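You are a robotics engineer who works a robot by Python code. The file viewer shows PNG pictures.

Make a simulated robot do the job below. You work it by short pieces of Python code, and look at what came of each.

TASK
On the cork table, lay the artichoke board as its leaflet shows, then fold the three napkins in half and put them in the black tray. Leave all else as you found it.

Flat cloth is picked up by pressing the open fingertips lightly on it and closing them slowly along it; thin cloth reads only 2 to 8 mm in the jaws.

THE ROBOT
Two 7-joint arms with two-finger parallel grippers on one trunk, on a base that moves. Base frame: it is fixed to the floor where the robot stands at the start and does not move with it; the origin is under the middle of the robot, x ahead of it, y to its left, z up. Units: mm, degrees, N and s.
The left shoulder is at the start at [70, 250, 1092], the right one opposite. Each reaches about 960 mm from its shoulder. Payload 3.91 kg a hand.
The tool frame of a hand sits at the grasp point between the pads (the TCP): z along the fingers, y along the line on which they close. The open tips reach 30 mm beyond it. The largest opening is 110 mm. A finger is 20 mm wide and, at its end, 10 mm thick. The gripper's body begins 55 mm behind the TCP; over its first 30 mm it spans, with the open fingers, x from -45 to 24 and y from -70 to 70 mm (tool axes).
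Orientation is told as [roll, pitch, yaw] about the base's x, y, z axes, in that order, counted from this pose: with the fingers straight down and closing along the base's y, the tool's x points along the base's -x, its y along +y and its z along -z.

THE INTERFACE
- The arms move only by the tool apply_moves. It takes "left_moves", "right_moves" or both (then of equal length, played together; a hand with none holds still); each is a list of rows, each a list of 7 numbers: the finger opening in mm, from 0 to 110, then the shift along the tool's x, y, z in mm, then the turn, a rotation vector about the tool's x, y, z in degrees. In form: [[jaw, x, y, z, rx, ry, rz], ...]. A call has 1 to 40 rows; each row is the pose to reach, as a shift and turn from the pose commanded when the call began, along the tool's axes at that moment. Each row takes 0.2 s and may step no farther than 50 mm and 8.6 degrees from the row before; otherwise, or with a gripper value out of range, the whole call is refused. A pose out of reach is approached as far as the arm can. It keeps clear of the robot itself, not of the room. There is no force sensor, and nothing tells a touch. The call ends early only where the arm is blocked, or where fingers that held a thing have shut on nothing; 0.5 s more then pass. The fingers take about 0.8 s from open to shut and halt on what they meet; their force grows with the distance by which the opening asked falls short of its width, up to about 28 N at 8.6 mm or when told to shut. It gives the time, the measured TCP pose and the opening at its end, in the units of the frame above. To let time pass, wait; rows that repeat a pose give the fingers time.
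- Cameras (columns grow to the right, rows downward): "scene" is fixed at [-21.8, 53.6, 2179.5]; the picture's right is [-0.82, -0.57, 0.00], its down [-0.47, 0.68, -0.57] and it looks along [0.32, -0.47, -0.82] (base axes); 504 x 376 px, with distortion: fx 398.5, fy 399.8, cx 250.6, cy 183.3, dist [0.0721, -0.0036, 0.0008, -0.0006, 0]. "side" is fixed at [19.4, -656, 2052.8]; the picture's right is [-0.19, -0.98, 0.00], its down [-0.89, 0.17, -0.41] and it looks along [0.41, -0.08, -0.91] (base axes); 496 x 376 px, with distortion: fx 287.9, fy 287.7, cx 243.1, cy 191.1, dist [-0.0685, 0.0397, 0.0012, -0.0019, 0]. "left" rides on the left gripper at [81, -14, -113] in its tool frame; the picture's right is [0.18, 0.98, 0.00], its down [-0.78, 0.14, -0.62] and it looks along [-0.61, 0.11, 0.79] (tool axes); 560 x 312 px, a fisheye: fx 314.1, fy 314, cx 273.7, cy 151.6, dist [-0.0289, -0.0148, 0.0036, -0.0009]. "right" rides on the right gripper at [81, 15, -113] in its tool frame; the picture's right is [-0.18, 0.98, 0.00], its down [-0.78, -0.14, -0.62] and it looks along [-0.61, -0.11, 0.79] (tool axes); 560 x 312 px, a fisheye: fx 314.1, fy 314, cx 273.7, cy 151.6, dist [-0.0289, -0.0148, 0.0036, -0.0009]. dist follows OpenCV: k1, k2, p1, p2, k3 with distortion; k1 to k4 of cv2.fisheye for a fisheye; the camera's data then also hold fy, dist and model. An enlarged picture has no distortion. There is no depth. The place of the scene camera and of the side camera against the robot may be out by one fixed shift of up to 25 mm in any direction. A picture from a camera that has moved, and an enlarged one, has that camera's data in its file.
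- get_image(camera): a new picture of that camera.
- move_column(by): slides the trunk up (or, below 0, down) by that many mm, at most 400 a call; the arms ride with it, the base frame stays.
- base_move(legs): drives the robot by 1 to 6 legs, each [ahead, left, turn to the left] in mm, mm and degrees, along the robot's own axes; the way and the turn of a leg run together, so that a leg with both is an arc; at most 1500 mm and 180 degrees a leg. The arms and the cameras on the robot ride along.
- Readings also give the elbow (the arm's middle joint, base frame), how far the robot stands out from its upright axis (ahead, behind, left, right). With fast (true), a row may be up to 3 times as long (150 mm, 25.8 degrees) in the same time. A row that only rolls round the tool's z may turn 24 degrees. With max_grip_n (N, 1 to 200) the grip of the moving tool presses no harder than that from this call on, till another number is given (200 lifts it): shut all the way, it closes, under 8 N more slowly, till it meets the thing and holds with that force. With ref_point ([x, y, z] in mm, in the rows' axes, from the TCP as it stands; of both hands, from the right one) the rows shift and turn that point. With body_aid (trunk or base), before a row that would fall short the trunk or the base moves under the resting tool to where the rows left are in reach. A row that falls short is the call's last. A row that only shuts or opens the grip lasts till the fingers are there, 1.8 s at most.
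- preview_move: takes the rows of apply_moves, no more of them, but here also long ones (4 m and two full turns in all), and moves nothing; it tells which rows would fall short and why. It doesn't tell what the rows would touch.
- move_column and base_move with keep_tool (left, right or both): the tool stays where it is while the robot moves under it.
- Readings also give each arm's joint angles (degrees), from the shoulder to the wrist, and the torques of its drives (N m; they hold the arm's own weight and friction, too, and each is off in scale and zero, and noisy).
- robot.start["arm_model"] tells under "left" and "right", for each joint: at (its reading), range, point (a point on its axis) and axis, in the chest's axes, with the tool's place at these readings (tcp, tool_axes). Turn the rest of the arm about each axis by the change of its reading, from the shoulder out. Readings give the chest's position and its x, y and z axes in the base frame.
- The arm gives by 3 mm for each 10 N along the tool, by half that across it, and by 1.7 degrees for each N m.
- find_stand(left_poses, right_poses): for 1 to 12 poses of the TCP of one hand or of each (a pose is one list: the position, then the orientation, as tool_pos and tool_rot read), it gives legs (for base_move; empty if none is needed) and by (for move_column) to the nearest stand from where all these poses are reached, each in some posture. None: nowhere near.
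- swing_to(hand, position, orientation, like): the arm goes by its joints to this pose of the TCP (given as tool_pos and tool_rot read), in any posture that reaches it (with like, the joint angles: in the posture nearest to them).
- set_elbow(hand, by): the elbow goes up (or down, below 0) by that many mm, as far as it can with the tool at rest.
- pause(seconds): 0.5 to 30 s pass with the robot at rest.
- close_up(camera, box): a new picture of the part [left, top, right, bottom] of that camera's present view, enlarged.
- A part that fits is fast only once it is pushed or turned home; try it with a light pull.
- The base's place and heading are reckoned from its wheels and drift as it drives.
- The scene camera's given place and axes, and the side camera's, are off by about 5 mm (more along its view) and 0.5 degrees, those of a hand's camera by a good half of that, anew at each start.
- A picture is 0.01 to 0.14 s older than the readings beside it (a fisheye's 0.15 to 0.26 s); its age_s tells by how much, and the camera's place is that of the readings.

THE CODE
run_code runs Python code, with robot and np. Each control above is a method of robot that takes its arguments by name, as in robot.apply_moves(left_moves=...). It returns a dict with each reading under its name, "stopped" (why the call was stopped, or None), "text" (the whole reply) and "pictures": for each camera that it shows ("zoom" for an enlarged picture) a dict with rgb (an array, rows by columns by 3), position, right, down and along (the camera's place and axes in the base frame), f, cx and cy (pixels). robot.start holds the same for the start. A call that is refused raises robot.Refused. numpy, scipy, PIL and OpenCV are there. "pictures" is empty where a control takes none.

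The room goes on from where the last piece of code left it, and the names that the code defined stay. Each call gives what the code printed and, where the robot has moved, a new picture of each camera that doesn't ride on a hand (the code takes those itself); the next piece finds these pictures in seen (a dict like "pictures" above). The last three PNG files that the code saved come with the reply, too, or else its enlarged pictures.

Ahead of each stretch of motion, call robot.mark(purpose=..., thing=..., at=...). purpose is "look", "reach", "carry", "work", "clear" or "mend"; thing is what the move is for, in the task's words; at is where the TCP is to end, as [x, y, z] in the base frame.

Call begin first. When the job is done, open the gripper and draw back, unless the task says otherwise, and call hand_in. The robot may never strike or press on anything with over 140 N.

Request:
begin()

```text
The code runs in /workdir/runs/start0.
t: 0.0
left_tool_pos: [498.4, -12.3, 988.9]
left_tool_rot: [0.4, -0.1, 0.0]
left_gripper_width: 110.1
left_joint angles: [96.6, 17.8, -84.8, 103.7, 97.6, -95.9, 86.5]
left_joint torques: [24.79, 0.19, 8.99, -2.52, 0.05, -0.03, -0.01]
left_elbow: [454.2, 353.0, 1138.0]
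right_tool_pos: [82.0, -681.1, 951.9]
right_tool_rot: [0.1, -0.3, 0.0]
right_gripper_width: 110.1
right_joint angles: [101.7, 32.3, 82.9, 117.6, 81.0, 86.5, 29.7]
right_joint torques: [10.79, -3.06, -9.96, -1.51, 0.1, 0.07, -0.06]
right_elbow: [389.9, -481.1, 1161.1]
trunk travel left (down, up): [-527.0, 413.0]
robot x, y, heading: [0.1, -0.1, -0.3]
stands out: [550.0, 290.0, 420.0, 750.0]
chest position: [1.9, -0.3, 1095.5]
chest axes: [[1.0, -0.0001, -0.0018], [0.0001, 1.0, 0.0002], [0.0018, -0.0002, 1.0]]
at 0 s; pictures: scene, side
```

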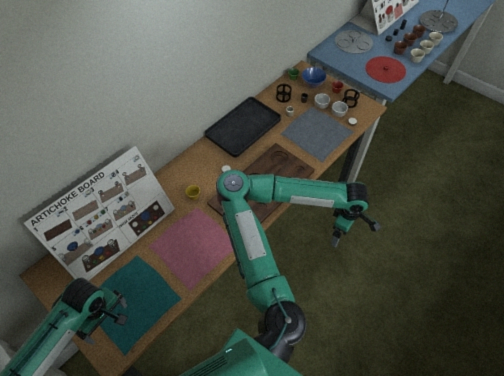

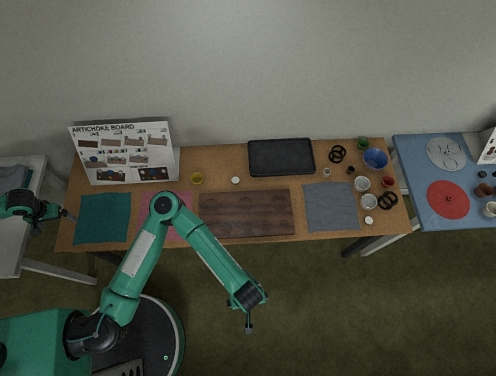

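```python
from PIL import Image
import cv2, json
def save(p,n,s=1):
    im=Image.fromarray(np.asarray(p['rgb']).astype('uint8'))
    if s!=1: im=im.resize((int(im.width*s),int(im.height*s)),Image.LANCZOS)
    im.save(n)
print(robot.start.keys())
print(robot.start['arm_model'])
r=robot.close_up(camera='scene',box=[15,140,185,290]); z1=r['pictures']['zoom']; print(z1['rgb'].shape, {k:v for k,v in z1.items() if k!='rgb'})
save(z1,'a.png')
r=robot.close_up(camera='side',box=[62,112,186,192]); z2=r['pictures']['zoom'];save(z2,'b.png')
r=robot.close_up(camera='side',box=[290,130,420,240]); z3=r['pictures']['zoom'];save(z3,'c.png')
```

```text
dict_keys(['stopped', 'text', 't', 'left_tool_pos', 'left_tool_rot', 'left_gripper_width', 'left_joint angles', 'left_joint torques', 'left_elbow', 'right_tool_pos', 'right_tool_rot', 'right_gripper_width', 'right_joint angles', 'right_joint torques', 'right_elbow', 'trunk travel left (down, up)', 'robot x, y, heading', 'stands out', 'chest position', 'chest axes', 'pictures', 'arm_model'])
{'left': {'at': [96.56, 17.77, -84.75, 103.68, 97.62, -95.85, 86.52], 'range': [[-66.0, 170.0], [-23.0, 147.0], [-147.0, 147.0], [2.0, 144.0], [-164.0, 164.0], [-115.0, 115.0], [-172.0, 172.0]], 'point': [[68.1, 174.6, -3.8], [68.1, 250.2, -3.8], [181.6, 286.8, 9.4], [452.2, 353.3, 42.9], [479.0, 237.1, 57.0], [493.9, -12.9, 81.3], [494.2, -12.5, 26.3]], 'axis': [[0.0, -1.0, 0.0002], [-0.116, 0.0002, 0.9932], [-0.9458, -0.3052, -0.1104], [0.1433, -0.0873, -0.9858], [-0.0593, 0.9936, -0.0966], [-0.9982, -0.0601, -0.0053], [-0.005, -0.0058, 1.0]], 'slides': [False, False, False, False, False, False, False], 'tcp': [494.9, -11.8, -108.7], 'tool_axes': [[-1.0, 0.0006, -0.005], [0.0006, 1.0, 0.0058], [0.005, 0.0058, -1.0]]}, 'right': {'at': [101.75, 32.35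, 82.95, 117.63, 81.0, 86.48, 29.72], 'range': [[-66.0, 170.0], [-23.0, 147.0], [-147.0, 147.0], [2.0, 144.0], [-164.0, 164.0], [-115.0, 115.0], [-172.0, 172.0]], 'point': [[68.1, -174.2, -3.8], [68.1, -249.8, -3.8], [167.3, -314.0, 17.1], [387.9, -480.6, 65.9], [294.9, -556.4, 60.7], [77.0, -680.9, 43.0], [77.5, -680.8, -12.0]], 'axis': [[0.0, -1.0, 0.0002], [0.2054, -0.0002, -0.9787], [0.8268, -0.535, 0.1736], [0.1395, -0.1039, -0.9848], [-0.8662, -0.4946, -0.0706], [0.4957, -0.8685, 0.003], [0.0094, 0.0019, -1.0]], 'slides': [False, False, False, False, False, False, False], 'tcp': [78.8, -680.5, -147.0], 'tool_axes': [[-1.0, 0.0001, -0.0094], [0.0001, 1.0, 0.0019], [0.0094, 0.0019, -1.0]]}}
(376, 504, 3) {'position': array([ -21.8,   53.6, 2179.5]), 'right': array([-0.8243, -0.5662,  0.    ]), 'down': array([-0.4651,  0.6771, -0.5703]), 'along': array([ 0.3229, -0.4701, -0.8214]), 'f': 1009.4, 'cx': 625.4, 'cy': 109.0, 'age_s': 0.018}
at 0 s; pictures: a.png, b.png, c.png
```

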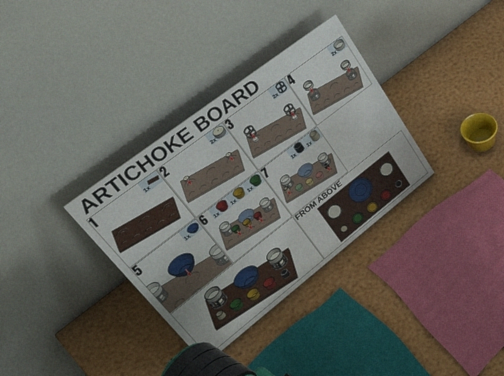

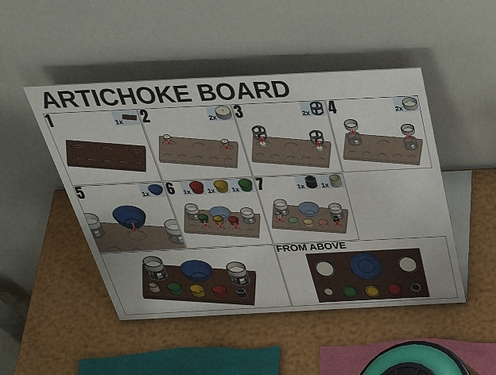

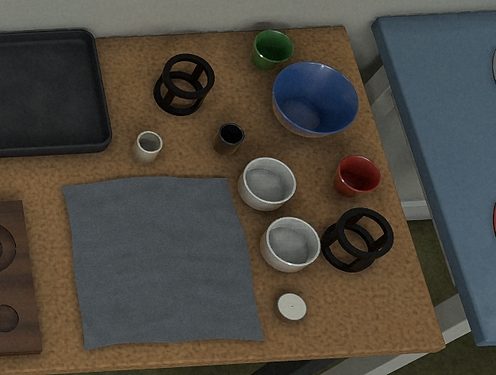

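```python
def zoom(cam,box,n=None,s=2):
    r=robot.close_up(camera=cam,box=box); z=r['pictures']['zoom']
    if n: save(z,n,s)
    return z
zoom('side',[68,134,124,176],'a.png')
zoom('side',[118,130,174,172],'b.png')
zoom('side',[88,156,180,190],'c.png',2.5)
```

```text
at 0 s; pictures: a.png, b.png, c.png
```

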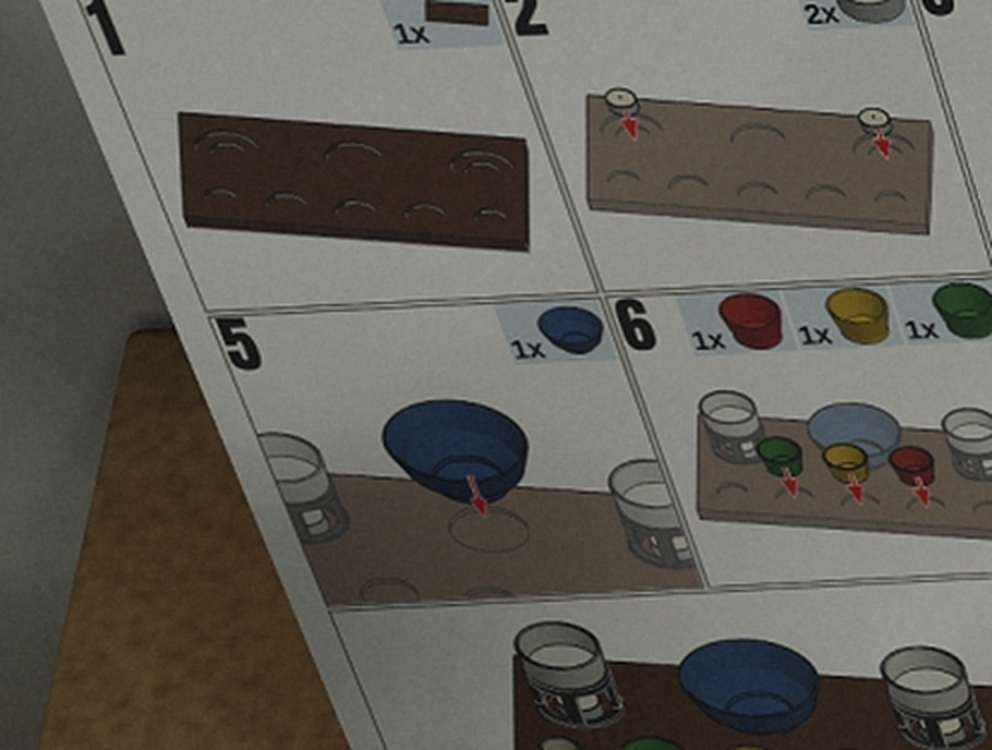

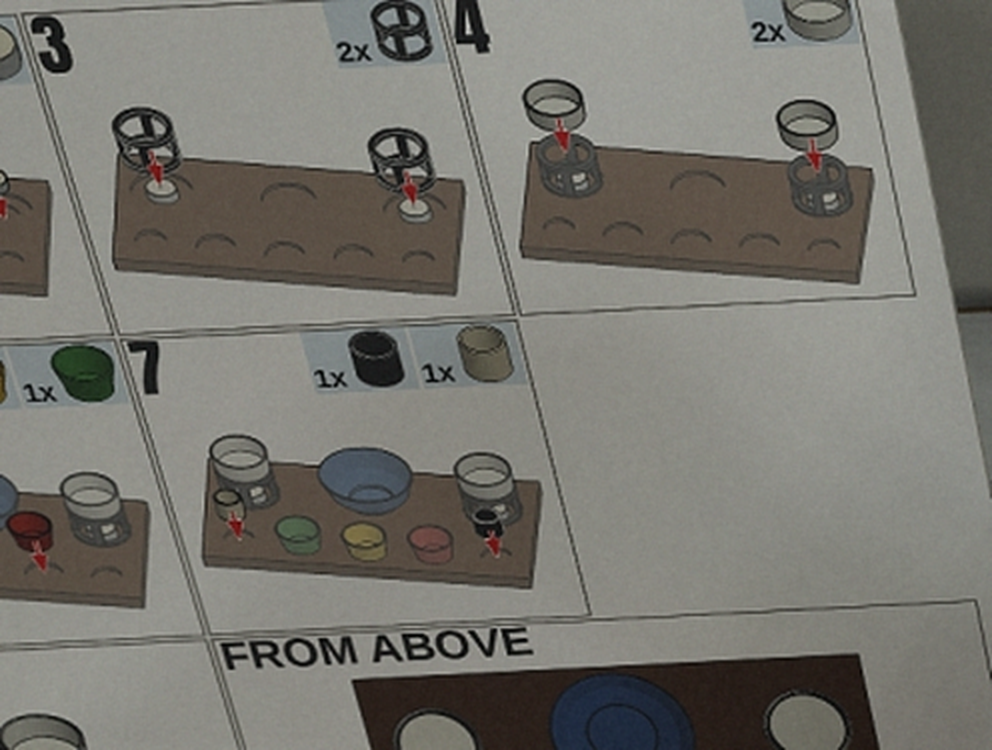

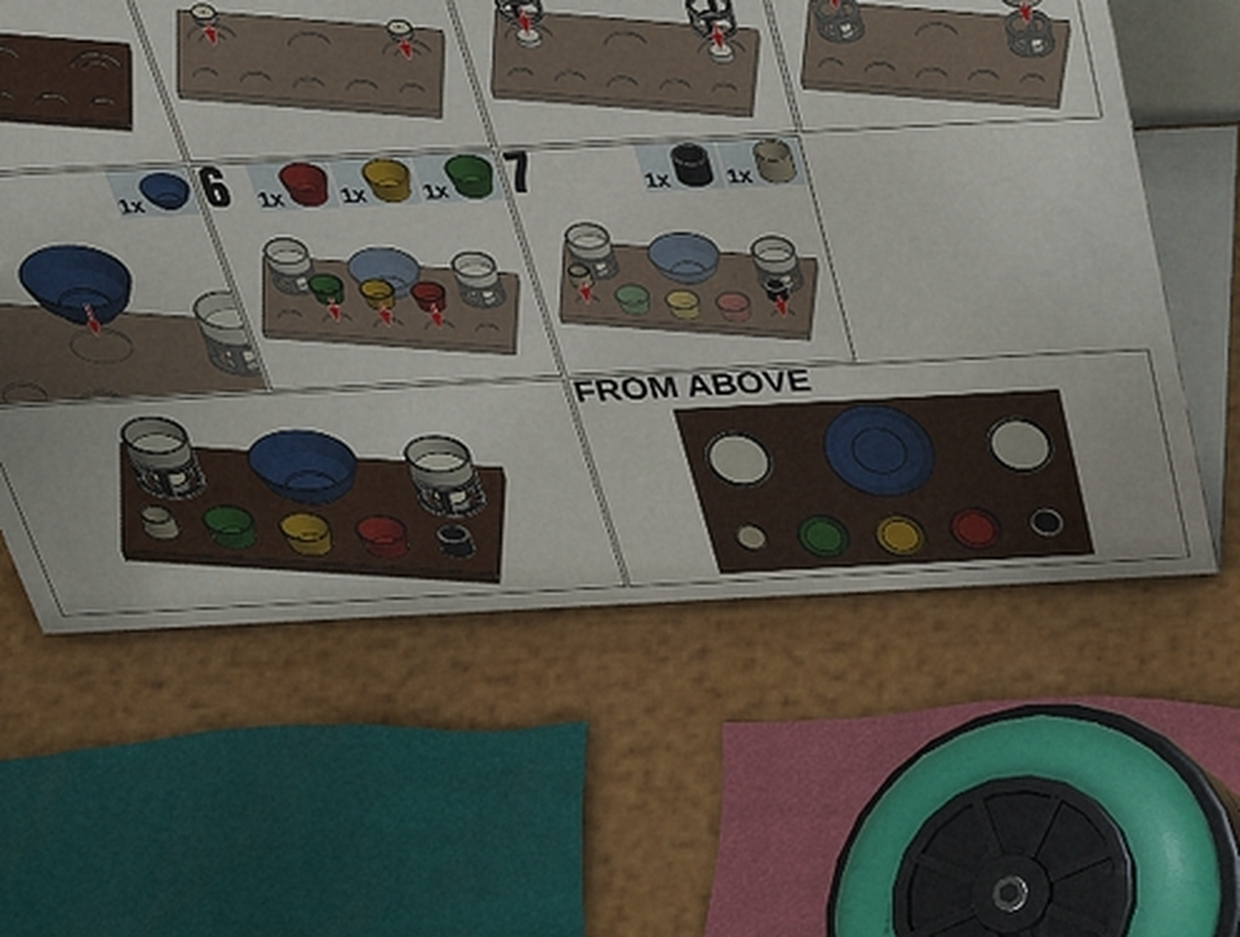

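```python
zoom('scene',[35,190,125,275],'a.png')
zoom('scene',[85,150,175,240],'b.png')
zb=zoom('side',[180,160,305,250],'c.png')
```

```text
at 0 s; pictures: a.png, b.png, c.png
```

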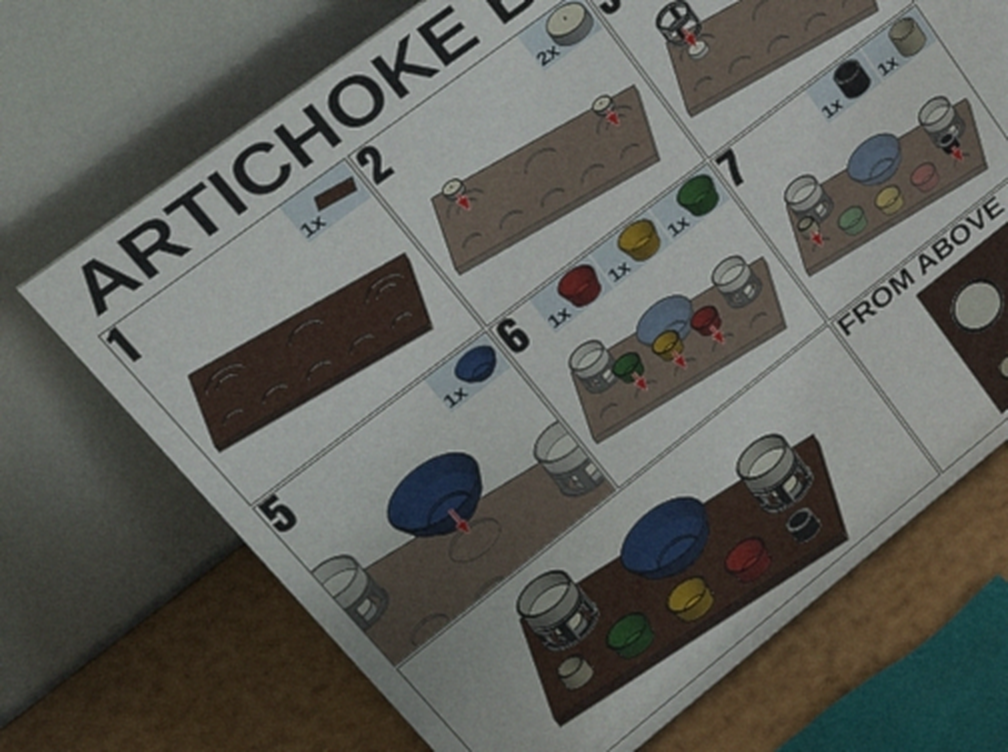

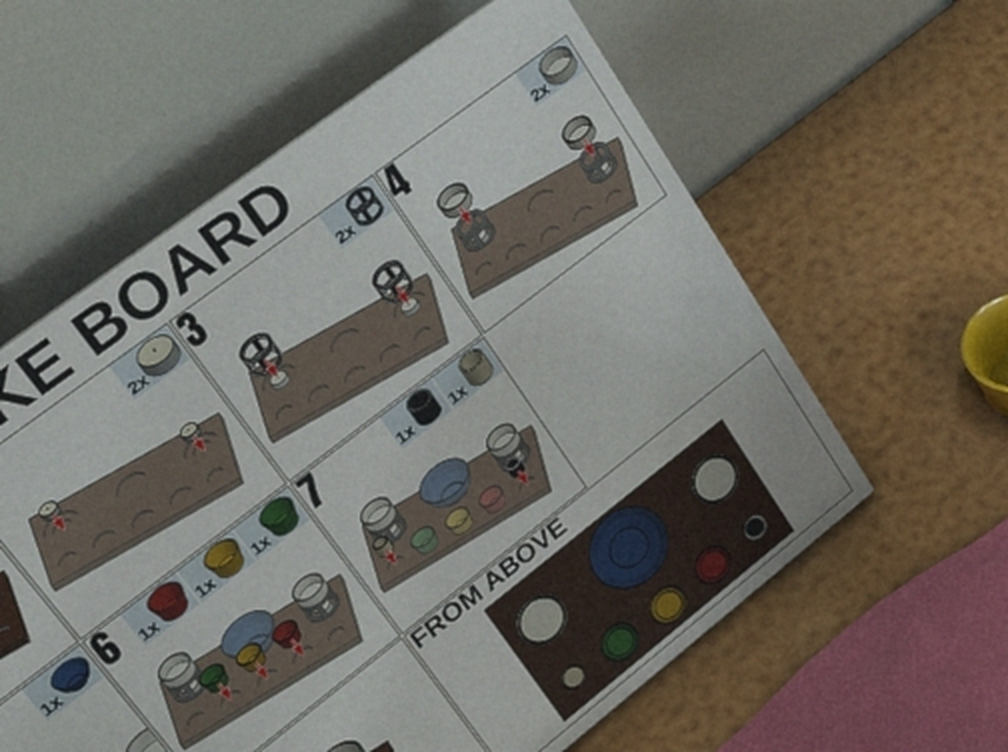

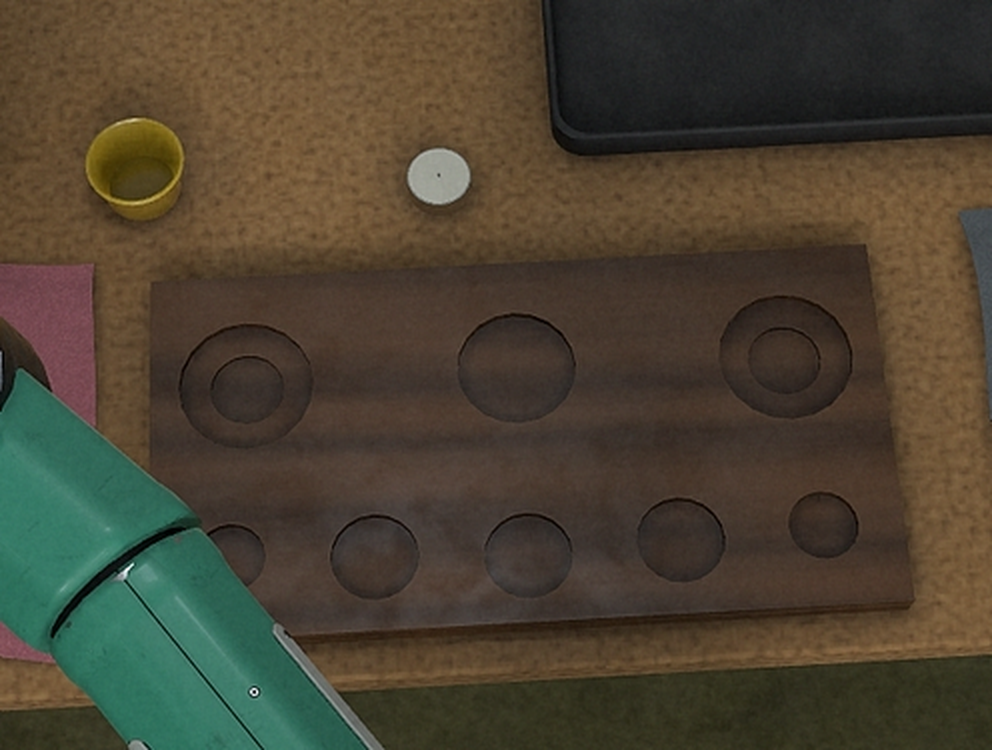

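```python
def ray(p,u,v):
    x=(u-p['cx'])/p['f']; y=(v-p['cy'])/p.get('fy',p['f'])
    if 'dist' in p and p['dist'] is not None:
        d=np.array(p['dist'],float)
        pt=np.array([[[x,y]]],float)
        if len(d)==4: x,y=cv2.fisheye.undistortPoints(pt,np.eye(3),d)[0,0]
        else: x,y=cv2.undistortPoints(pt,np.eye(3),d)[0,0]
    d=np.array(p['right'])*x+np.array(p['down'])*y+np.array(p['along'])
    return np.array(p['position'],float), d/np.linalg.norm(d)
def onz(p,u,v,z):
    o,d=ray(p,u,v); return o+d*(z-o[2])/d[2]
def proj(p,P):
    P=np.atleast_2d(np.array(P,float))-np.array(p['position'])
    c=np.stack([P@np.array(p['right']),P@np.array(p['down']),P@np.array(p['along'])],1)
    x=c[:,:2]/c[:,2:]
    if 'dist' in p and p['dist'] is not None:
        d=np.array(p['dist'],float)
        if len(d)==4: x=cv2.fisheye.distortPoints(x[None].copy(),np.eye(3),d)[0]
        else: x=cv2.projectPoints(np.c_[x,np.ones(len(x))],np.zeros(3),np.zeros(3),np.eye(3),d)[0][:,0]
    return np.stack([x[:,0]*p['f']+p['cx'],x[:,1]*p.get('fy',p['f'])+p['cy']],1)
def tri(*obs):
    A=np.zeros((3,3));b=np.zeros(3);R=[]
    for p,u,v in obs:
        o,d=ray(p,u,v);M=np.eye(3)-np.outer(d,d);A+=M;b+=M@o;R.append((o,M))
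    X=np.linalg.solve(A,b)
    return X.round(1),[round(float(np.linalg.norm(M@(X-o))),1) for o,M in R]
S0=robot.start['pictures']
print({k:v for k,v in S0['side'].items() if k!='rgb'})
zs1=zoom('scene',[270,55,375,135],'a.png')
zd1=zoom('side',[312,130,412,232],'b.png')
zs2=zoom('scene',[175,90,325,215],'c.png')
print(zs1['rgb'].shape,zd1['rgb'].shape)
```

```text
{'position': array([  19.4, -656. , 2052.8]), 'right': array([-0.1912, -0.9816,  0.    ]), 'down': array([-0.8938,  0.1741, -0.4132]), 'along': array([ 0.4056, -0.079 , -0.9106]), 'f': 287.9, 'cx': 243.1, 'cy': 191.1, 'fy': 287.7, 'dist': array([-0.0685,  0.0397,  0.0012, -0.0019,  0.    ]), 'model': 'radial', 'age_s': 0.045}
(376, 504, 3) (375, 496, 3)
at 0 s; pictures: a.png, b.png, c.png
```

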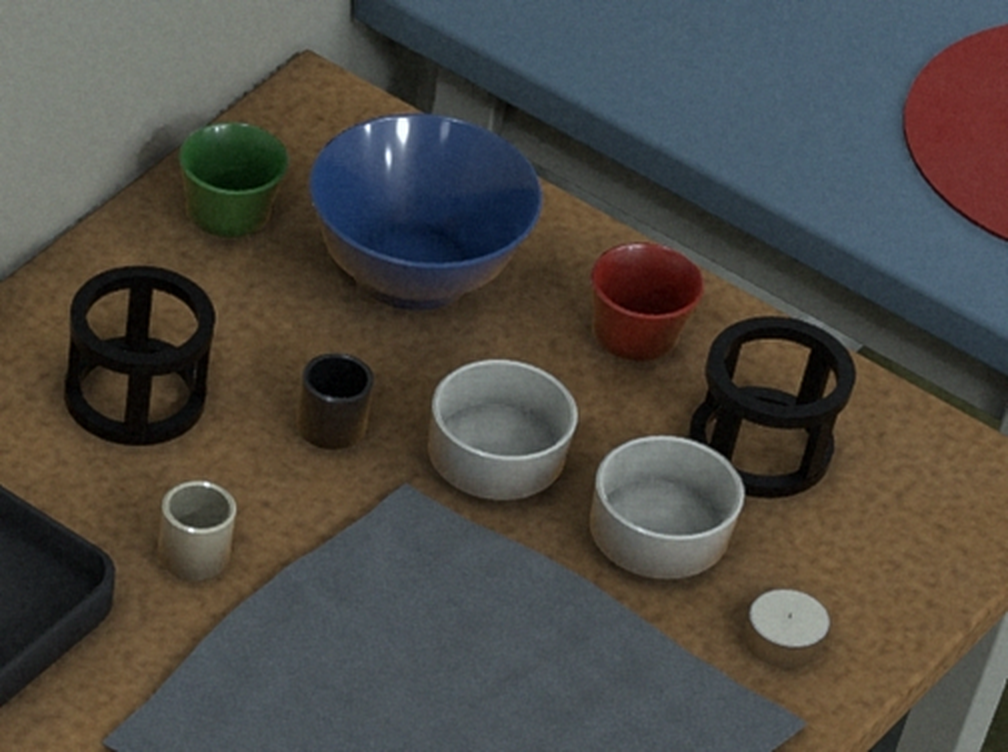

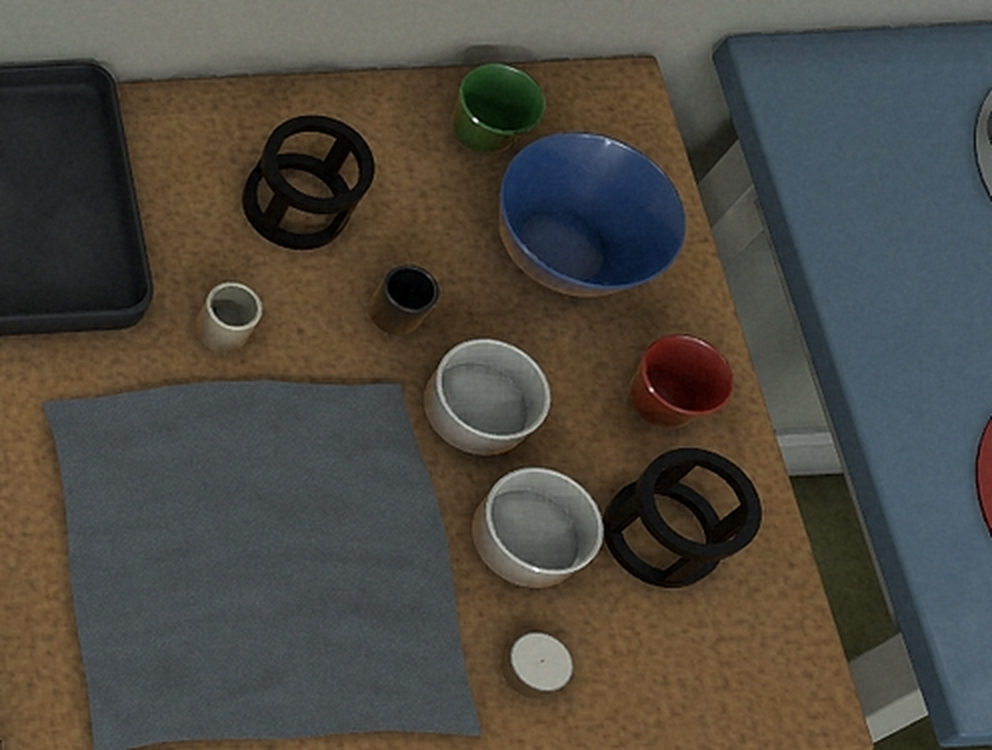

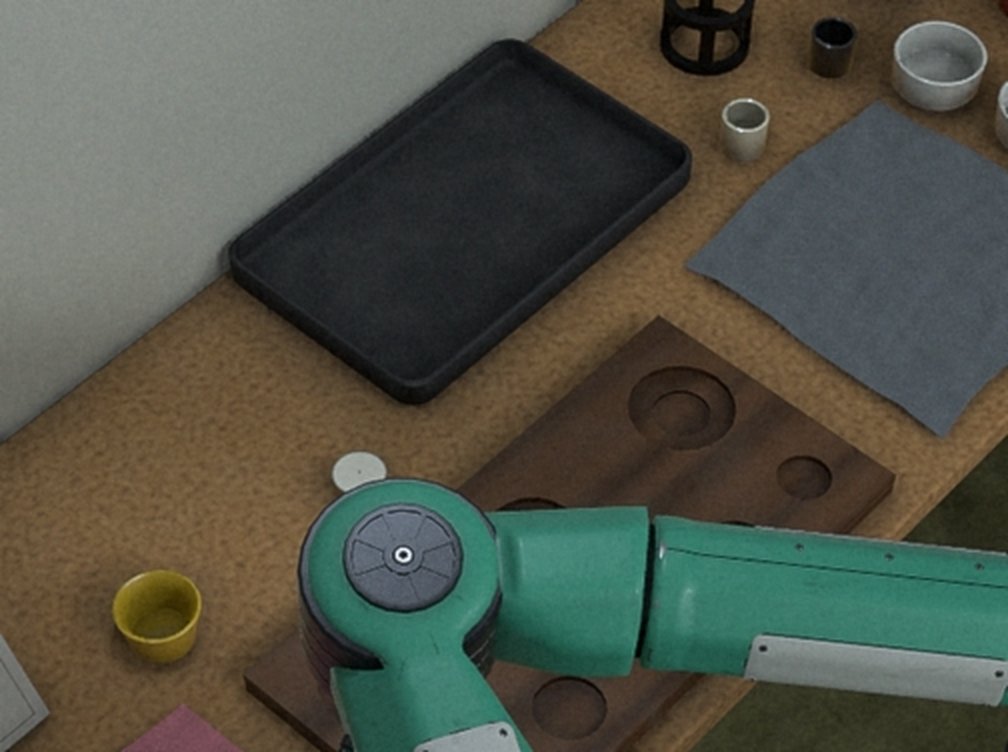

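```python
def o2(p,u,v,s=2): return (p,(u+.5)/s-.5,(v+.5)/s-.5)
pts={'green':((234,156),(502,100)),'bowl':((426,190),(592,210)),'red':((646,278),(687,376)),
'standA':((142,317),(318,164)),'standB':((781,369),(698,503)),'black':((337,377),(410,288)),'cream':((199,505),(234,305)),
'dish1':((504,410),(492,389)),'dish2':((669,487),(544,520)),'tea2':((789,616),(541,661)),'napFR':((408,484),(401,384)),'napNR':((805,724),(480,734)),'napFL':((105,742),(43,403)),'corner':((306,50),(655,56))}
for k,(a,b) in pts.items(): print(k,tri(o2(zs1,*a),o2(zd1,*b)))
pts={'yellow':((157,605),(135,161)),'tea1':((359,471),(439,176)),'bFR':((659,316),(866,244)),'bNR':((895,476),(914,600)),'bFL':((246,680),(151,282)),'hR':((682,407),(786,356)),'hr':((804,477),(823,524)),'napFL':((688,267),(961,211))}
for k,(a,b) in pts.items(): print(k,tri(o2(zs2,*a),o2(zb,*b)))
```

```text
green (array([  728.8, -1435.9,   805.2]), [2.1, 2.1])
bowl (array([  621.7, -1454.2,   820.7]), [1.6, 1.6])
red (array([  497.9, -1480.9,   800.6]), [3.3, 3.3])
standA (array([  691.6, -1278.1,   825.7]), [2.3, 2.3])
standB (array([  402.3, -1438.8,   819. ]), [2.5, 2.5])
black (array([  595.4, -1318.2,   804.3]), [2.1, 2.1])
cream (array([  603.7, -1193. ,   809.4]), [2.3, 2.3])
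dish1 (array([  511.3, -1345.3,   804.9]), [2.4, 2.4])
dish2 (array([  415.1, -1344.7,   803.9]), [2.8, 2.8])
tea2 (array([  328.9, -1316.5,   785.2]), [3.3, 3.3])
napFR (array([  540.2, -1304.1,   769.9]), [1.9, 1.9])
napNR (array([  292.5, -1265.6,   774.3]), [3.2, 3.2])
napFL (array([  569.8, -1053.6,   780.6]), [2.8, 2.8])
corner (array([  771.2, -1594.6,   755. ]), [0.8, 0.8])
yellow (array([ 681.8, -558.2,  823.8]), [4.0, 4.0])
tea1 (array([ 647.7, -739.2,  801.3]), [4.0, 4.0])
bFR (array([ 553.1, -987.1,  796.1]), [2.5, 2.5])
bNR (array([ 332.4, -956.5,  795.8]), [3.7, 3.7])
bFL (array([ 608.2, -555.6,  801.4]), [1.9, 1.9])
hR (array([ 490.3, -920.5,  799.6]), [3.3, 3.3])
hr (array([ 384.8, -916. ,  799.7]), [3.4, 3.4])
napFL (array([  570.2, -1055.7,   777.8]), [1.3, 1.3])
at 0 s; pictures: none, as the robot has not moved
```

```python
zoom('side',[0,200,240,376],'a.png')
H0={}
for c in ('left','right'):
    H0[c]=robot.get_image(camera=c)['pictures'][c]
    print({k:v for k,v in H0[c].items() if k!='rgb'})
save(H0['left'],'b.png',2);save(H0['right'],'c.png',2)
```

```text
{'position': array([ 416.8,  -27.8, 1100.7]), 'right': array([-0.1776,  0.9841,  0.0062]), 'down': array([0.7748, 0.136 , 0.6174]), 'along': array([ 0.6068,  0.1144, -0.7867]), 'f': 314.1, 'cx': 273.7, 'cy': 151.6, 'fy': 314.0, 'dist': array([-0.0289, -0.0148,  0.0036, -0.0009]), 'model': 'fisheye', 'age_s': 0.218}
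{'position': array([ 4.0000e-01, -6.6640e+02,  1.0638e+03]), 'right': array([0.1784, 0.9839, 0.0036]), 'down': array([ 0.772 , -0.1422,  0.6196]), 'along': array([ 0.6102, -0.1078, -0.7849]), 'f': 314.1, 'cx': 273.7, 'cy': 151.6, 'fy': 314.0, 'dist': array([-0.0289, -0.0148,  0.0036, -0.0009]), 'model': 'fisheye', 'age_s': 0.232}
at 0 s; pictures: a.png, b.png, c.png
```

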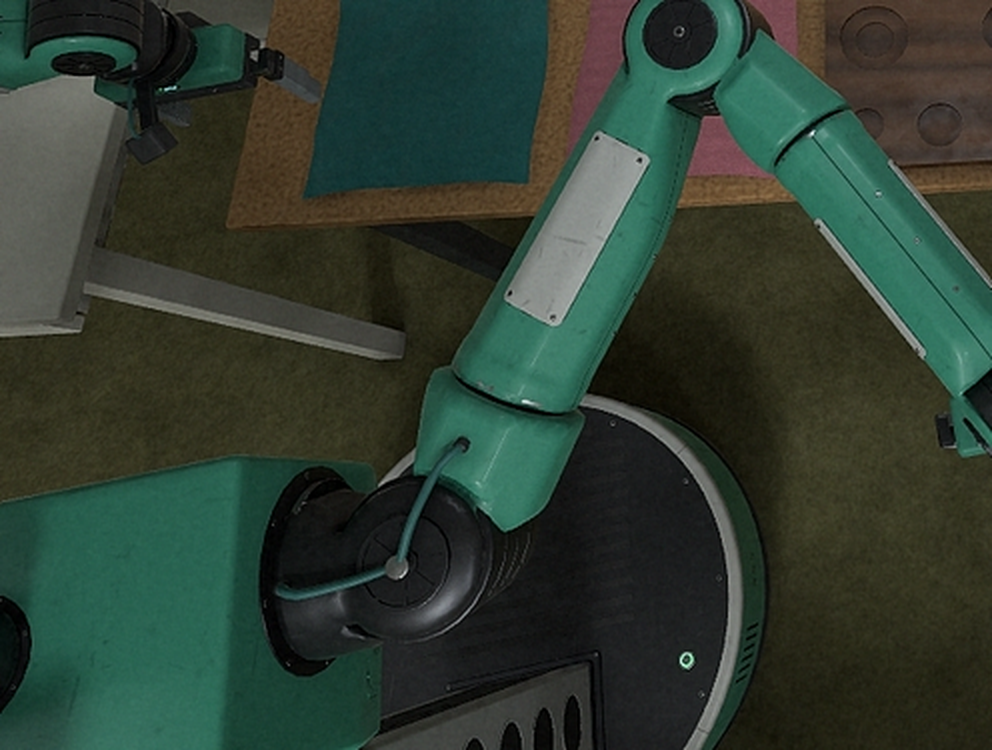

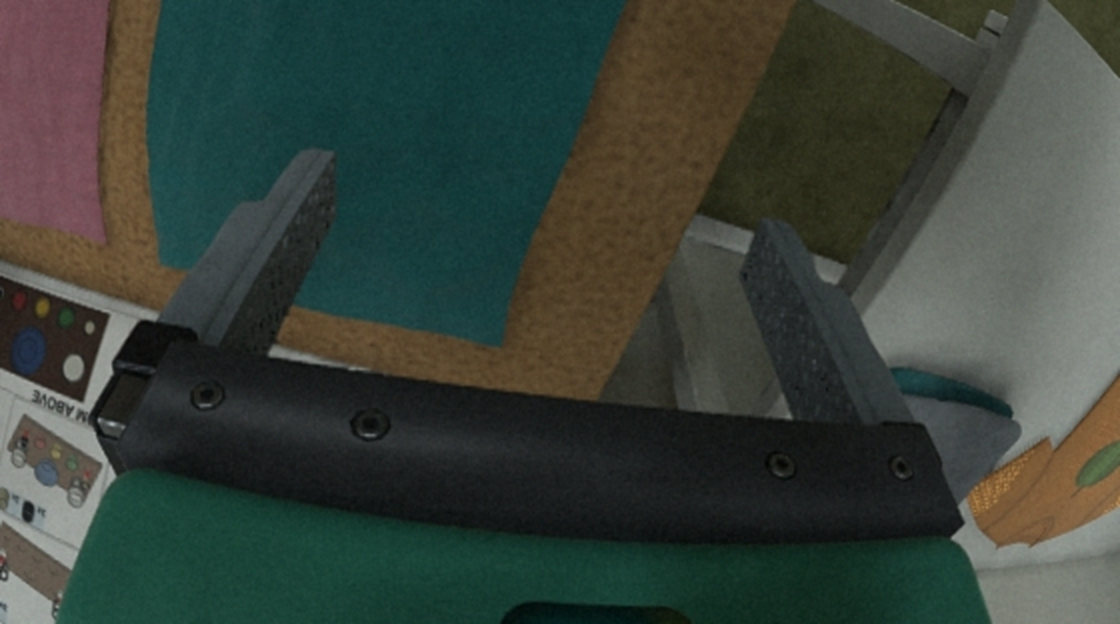

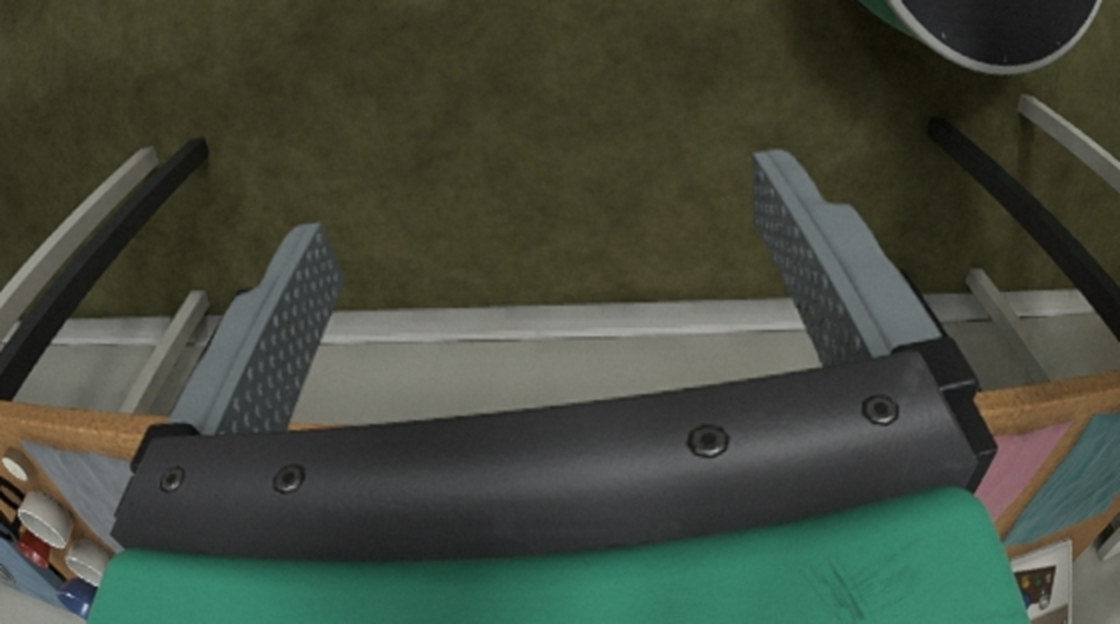

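```python
from scipy.spatial.transform import Rotation as Rot
from scipy.optimize import least_squares
from scipy import ndimage
def tiles(cam,Ps,half):
    out=[]
    p=S0[cam]
    for P in Ps:
        u,v=proj(p,P)[0]
        w=half;h=half*376/500
        z=zoom(cam,[float(max(0,u-w)),float(max(0,v-h)),float(min(p['rgb'].shape[1],u+w)),float(min(376,v+h))]); z['cam']=cam
        out.append(z)
    return out
th=np.radians(-7.3); N=np.array([np.cos(th),np.sin(th),0]); T=np.array([-np.sin(th),np.cos(th),0]); Z=np.array([0,0,1.])
def AB(a,b,z=0): return a*N+b*T+z*Z
def toAB(P): P=np.array(P,float); return np.stack([P@N,P@T,P[...,2]],-1)
grid=[AB(a,b,775) for a in (560,830) for b in (-1350,-1050,-750,-450,-150,100)]
TS=tiles('scene',grid,52); TD=tiles('side',grid,50)
def ortho(p,z,a0,a1,b0,b1,res=1.0):
    # up = +a, left = +b
    aa=np.arange(a1,a0,-res); bb=np.arange(b1,b0,-res)
    A,B=np.meshgrid(aa,bb,indexing='ij')
    P=A[...,None]*N+B[...,None]*T+z*Z
    uv=proj(p,P.reshape(-1,3)).reshape(A.shape+(2,)).astype('float32')
    img=cv2.remap(np.asarray(p['rgb']).astype('uint8'),uv[...,0],uv[...,1],cv2.INTER_CUBIC)
    h,w=p['rgb'].shape[:2]
    m=(uv[...,0]>1)&(uv[...,0]<w-2)&(uv[...,1]>1)&(uv[...,1]<h-2)&(((P-np.array(p['position']))@np.array(p['along']))>10)
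    img[~m]=0
    return img,m
def mosaic(ps,z,*r,res=1.0):
    acc=None
    for p in ps:
        im,m=ortho(p,z,*r,res)
        if acc is None: acc=np.zeros(im.shape);w=np.zeros(m.shape)
        acc+=im*m[...,None];w+=m
    return (acc/np.maximum(w,1)[...,None]).astype('uint8')
mS=mosaic(TS,775,380,1010,-1520,220);mD=mosaic(TD,775,380,1010,-1520,220)
Image.fromarray(np.vstack([mS,mD])).save('a.png')
Image.fromarray(ortho(H0['left'],775,380,1010,-500,220)[0]).save('b.png')
```

```text
at 0 s; pictures: a.png, b.png
```

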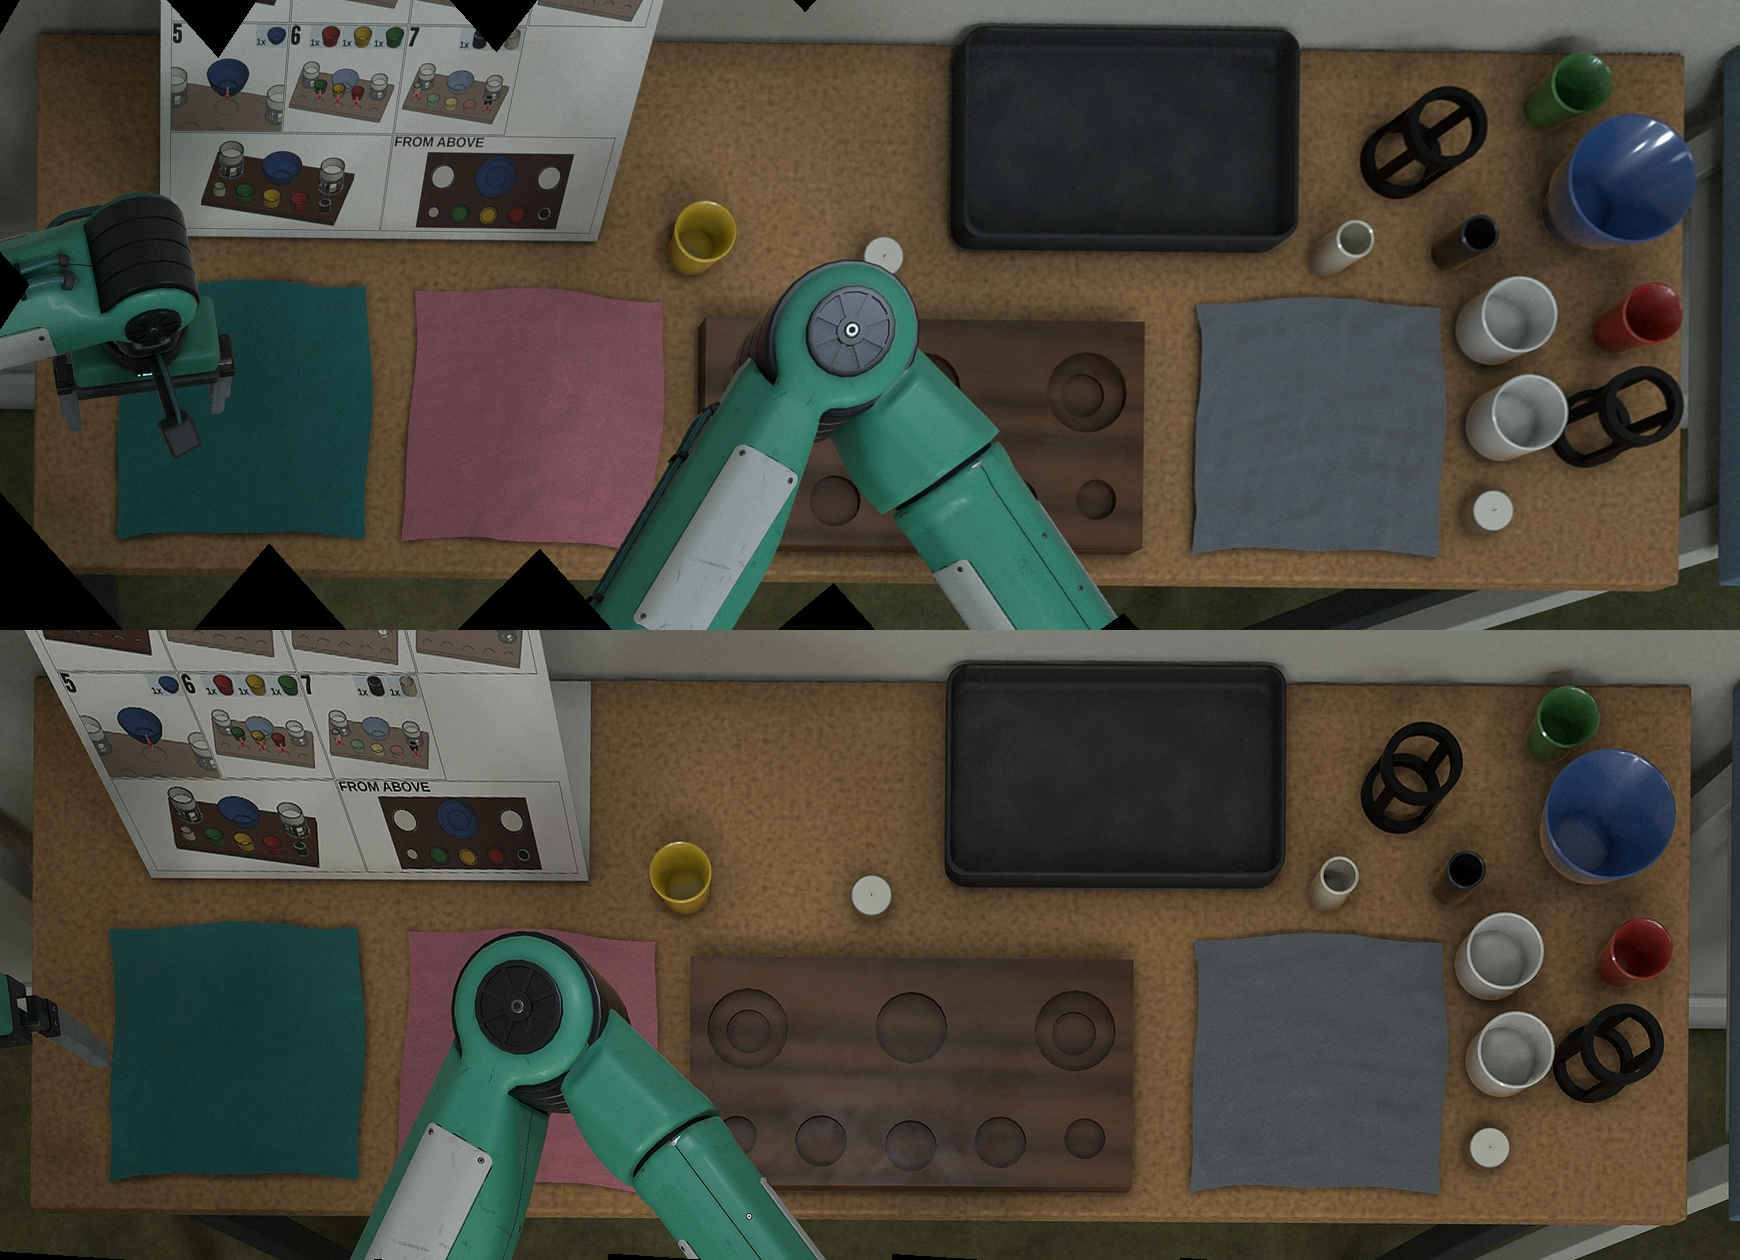

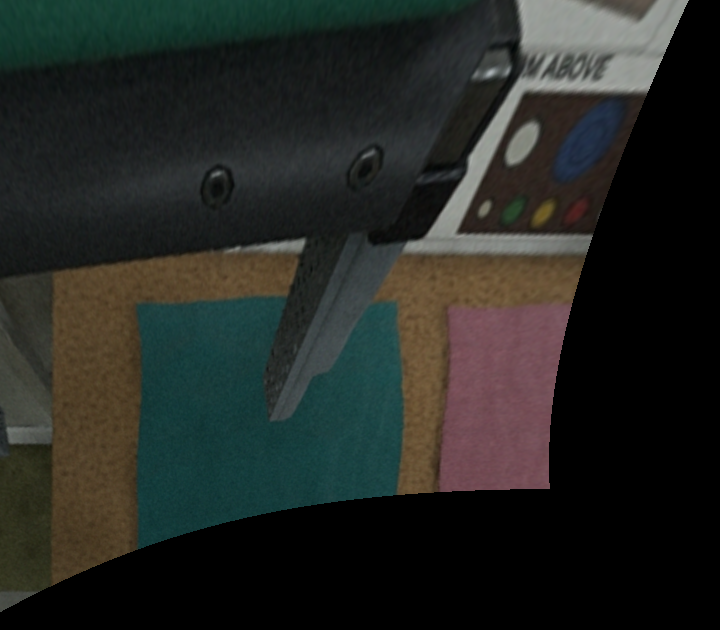

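```python
def corkmask(im):
    h=cv2.cvtColor(cv2.GaussianBlur(im,(0,0),1.5),cv2.COLOR_RGB2HSV)
    return (h[...,0]>=11)&(h[...,0]<=22)&(h[...,1]>95)&(h[...,1]<200)&(h[...,2]>75)
def hp(im,s0=1.2,s1=5):
    g=np.log(im[...,:2].astype('float32').mean(2)+8)
    return cv2.GaussianBlur(g,(0,0),s0)-cv2.GaussianBlur(g,(0,0),s1)
def match(imA,imB,rng,half=20,srch=22,step=30,thr=0.45,off=(0,0)):
    a0,a1,b0,b1=rng
    mA=corkmask(imA);mB=corkmask(imB);A=hp(imA);B=hp(imB)
    A=A*ndimage.binary_erosion(mA,iterations=4);B=B*ndimage.binary_erosion(mB,iterations=4)
    out=[]
    for i in range(half,A.shape[0]-half,step):
        for j in range(half,A.shape[1]-half,step):
            if mA[i-half:i+half,j-half:j+half].mean()<0.9: continue
            i2=i+off[0];j2=j+off[1]
            i0=max(0,i2-half-srch);j0=max(0,j2-half-srch)
            W=B[i0:i2+half+srch,j0:j2+half+srch]
            if W.shape[0]<2*half+3 or W.shape[1]<2*half+3: continue
            c=cv2.matchTemplate(W.astype('float32'),A[i-half:i+half,j-half:j+half].astype('float32'),cv2.TM_CCOEFF_NORMED)
            c=np.nan_to_num(c); y,x=np.unravel_index(c.argmax(),c.shape)
            if c[y,x]<thr or y in(0,c.shape[0]-1) or x in(0,c.shape[1]-1): continue
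            dy=0.5*(c[y-1,x]-c[y+1,x])/(c[y-1,x]-2*c[y,x]+c[y+1,x]);dx=0.5*(c[y,x-1]-c[y,x+1])/(c[y,x-1]-2*c[y,x]+c[y,x+1])
            out.append((a1-i,b1-j,a1-(i0+y+dy+half),b1-(j0+x+dx+half),c[y,x]))
    return np.array(out)
RNG=(380,1010,-1520,220)
M=match(mD,mS,RNG)
print(len(M)); np.set_printoptions(suppress=True,precision=2,linewidth=150)
print(np.c_[M[:,:2],M[:,2:4]-M[:,:2],M[:,4]][::3])
oL=ortho(H0['left'],775,*RNG)[0]
M2=match(oL,mD,RNG,half=16,srch=35,step=16,thr=0.35)
print(np.c_[M2[:,:2],M2[:,2:4]-M2[:,:2],M2[:,4]])
```

```text
132
[[  930.    -430.       8.87    -5.74     0.7 ]
 [  930.    -520.       8.41    -5.01     0.93]
 [  930.    -610.       7.77    -4.37     0.93]
 [  930.    -700.       7.26    -3.64     0.82]
 [  930.   -1150.       4.01     0.96     0.92]
 [  930.   -1450.       1.86     5.61     0.85]
 [  900.    -460.       8.78    -5.24     0.94]
 [  900.    -550.       8.32    -4.79     0.96]
 [  900.    -640.       7.59    -4.09     0.94]
 [  900.   -1090.       4.85   -11.7      0.49]
 [  870.    -430.       9.01    -5.37     0.87]
 [  870.    -520.       8.44    -4.91     0.95]
 [  870.    -610.       7.82    -4.25     0.96]
 [  870.    -700.       7.18    -3.61     0.88]
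 [  840.    -430.       9.04    -5.05     0.95]
 [  840.    -520.       8.51    -4.77     0.94]
 [  840.    -610.       7.93    -4.22     0.96]
 [  840.    -700.       7.4     -3.44     0.89]
 [  810.    -400.       9.11    -5.1      0.79]
 [  810.    -520.       8.54    -4.76     0.91]
 [  810.    -610.       7.9     -4.15     0.97]
 [  810.    -700.       7.47    -3.24     0.89]
 [  780.    -400.       9.33    -4.97     0.89]
 [  780.    -580.       8.18    -4.24     0.96]
 [  780.    -670.       7.73    -3.59     0.82]
 [  750.    -400.       9.38    -5.       0.93]
 [  750.    -580.       8.24    -4.32     0.78]
 [  750.   -1180.       4.73     1.92     0.96]
 [  720.    -400.       9.42    -4.97     0.94]
 [  720.    -520.       8.54    -4.37     0.94]
 [  720.    -730.       7.52    -2.79     0.92]
 [  720.    -820.       6.96    -2.16     0.97]
 [  720.    -910.       6.53    -1.26     0.94]
 [  720.   -1000.       6.24    -0.28     0.91]
 [  690.    -460.       8.88    -5.09     0.81]
 [  630.    -940.       6.71    -1.28     0.67]
 [  540.    -940.       7.1     -0.77     0.68]
 [  510.    -940.       7.26    -0.44     0.72]
 [  510.   -1390.       5.2      6.1      0.96]
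 [  480.    -940.       7.18    -0.35     0.63]
 [  480.   -1390.       5.36     6.12     0.93]
 [  450.    -940.       7.44    -0.32     0.77]
 [  450.   -1300.       6.       4.81     0.93]
 [  450.   -1390.       5.73     6.1      0.91]]
[[ 738.     44.      4.67   25.81    0.66]
 [ 738.     28.      4.53   26.4     0.61]
 [ 738.     12.      5.08   27.28    0.67]
 [ 738.     -4.      5.52   27.91    0.82]
 [ 738.    -20.      5.14   28.53    0.84]
 [ 738.    -36.      5.02   28.87    0.8 ]
 [ 738.    -52.      5.35   30.1     0.59]
 [ 738.   -292.    -10.75   16.17    0.43]
 [ 738.   -308.    -10.94   15.54    0.35]
 [ 738.   -324.     -3.29  -26.73    0.4 ]
 [ 738.   -340.     27.81  -24.15    0.61]
 [ 722.    140.      5.13   21.99    0.42]
 [ 722.    124.      5.21   23.12    0.53]
 [ 722.    108.      5.46   23.84    0.62]
 [ 722.     92.      5.84   24.78    0.66]
 [ 722.   -292.    -10.28   16.36    0.36]
 [ 722.   -324.     26.73   18.63    0.36]
 [ 706.    140.      5.95   22.43    0.62]
 [ 706.    124.      5.82   23.05    0.68]
 [ 706.    108.      5.8    23.84    0.68]
 [ 690.    140.      6.62   22.53    0.75]
 [ 690.    124.      6.76   23.08    0.77]
 [ 690.    108.      6.74   23.62    0.66]
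 [ 674.    140.      7.33   22.6     0.6 ]
 [ 674.    124.      7.84   23.37    0.66]
 [ 674.    108.      7.64   23.7     0.69]
 [ 658.    140.      7.97   22.48    0.41]
 [ 658.    124.      8.56   23.77    0.44]
 [ 658.    108.      8.31   24.      0.49]
 [ 530.    124.     12.65   23.08    0.4 ]
 [ 530.    108.     12.46   23.76    0.42]
 [ 514.    124.     13.13   22.93    0.54]
 [ 514.    108.     13.1    23.67    0.61]
 [ 498.    108.     13.87   23.81    0.54]]
at 0 s; pictures: none, as the robot has not moved
```

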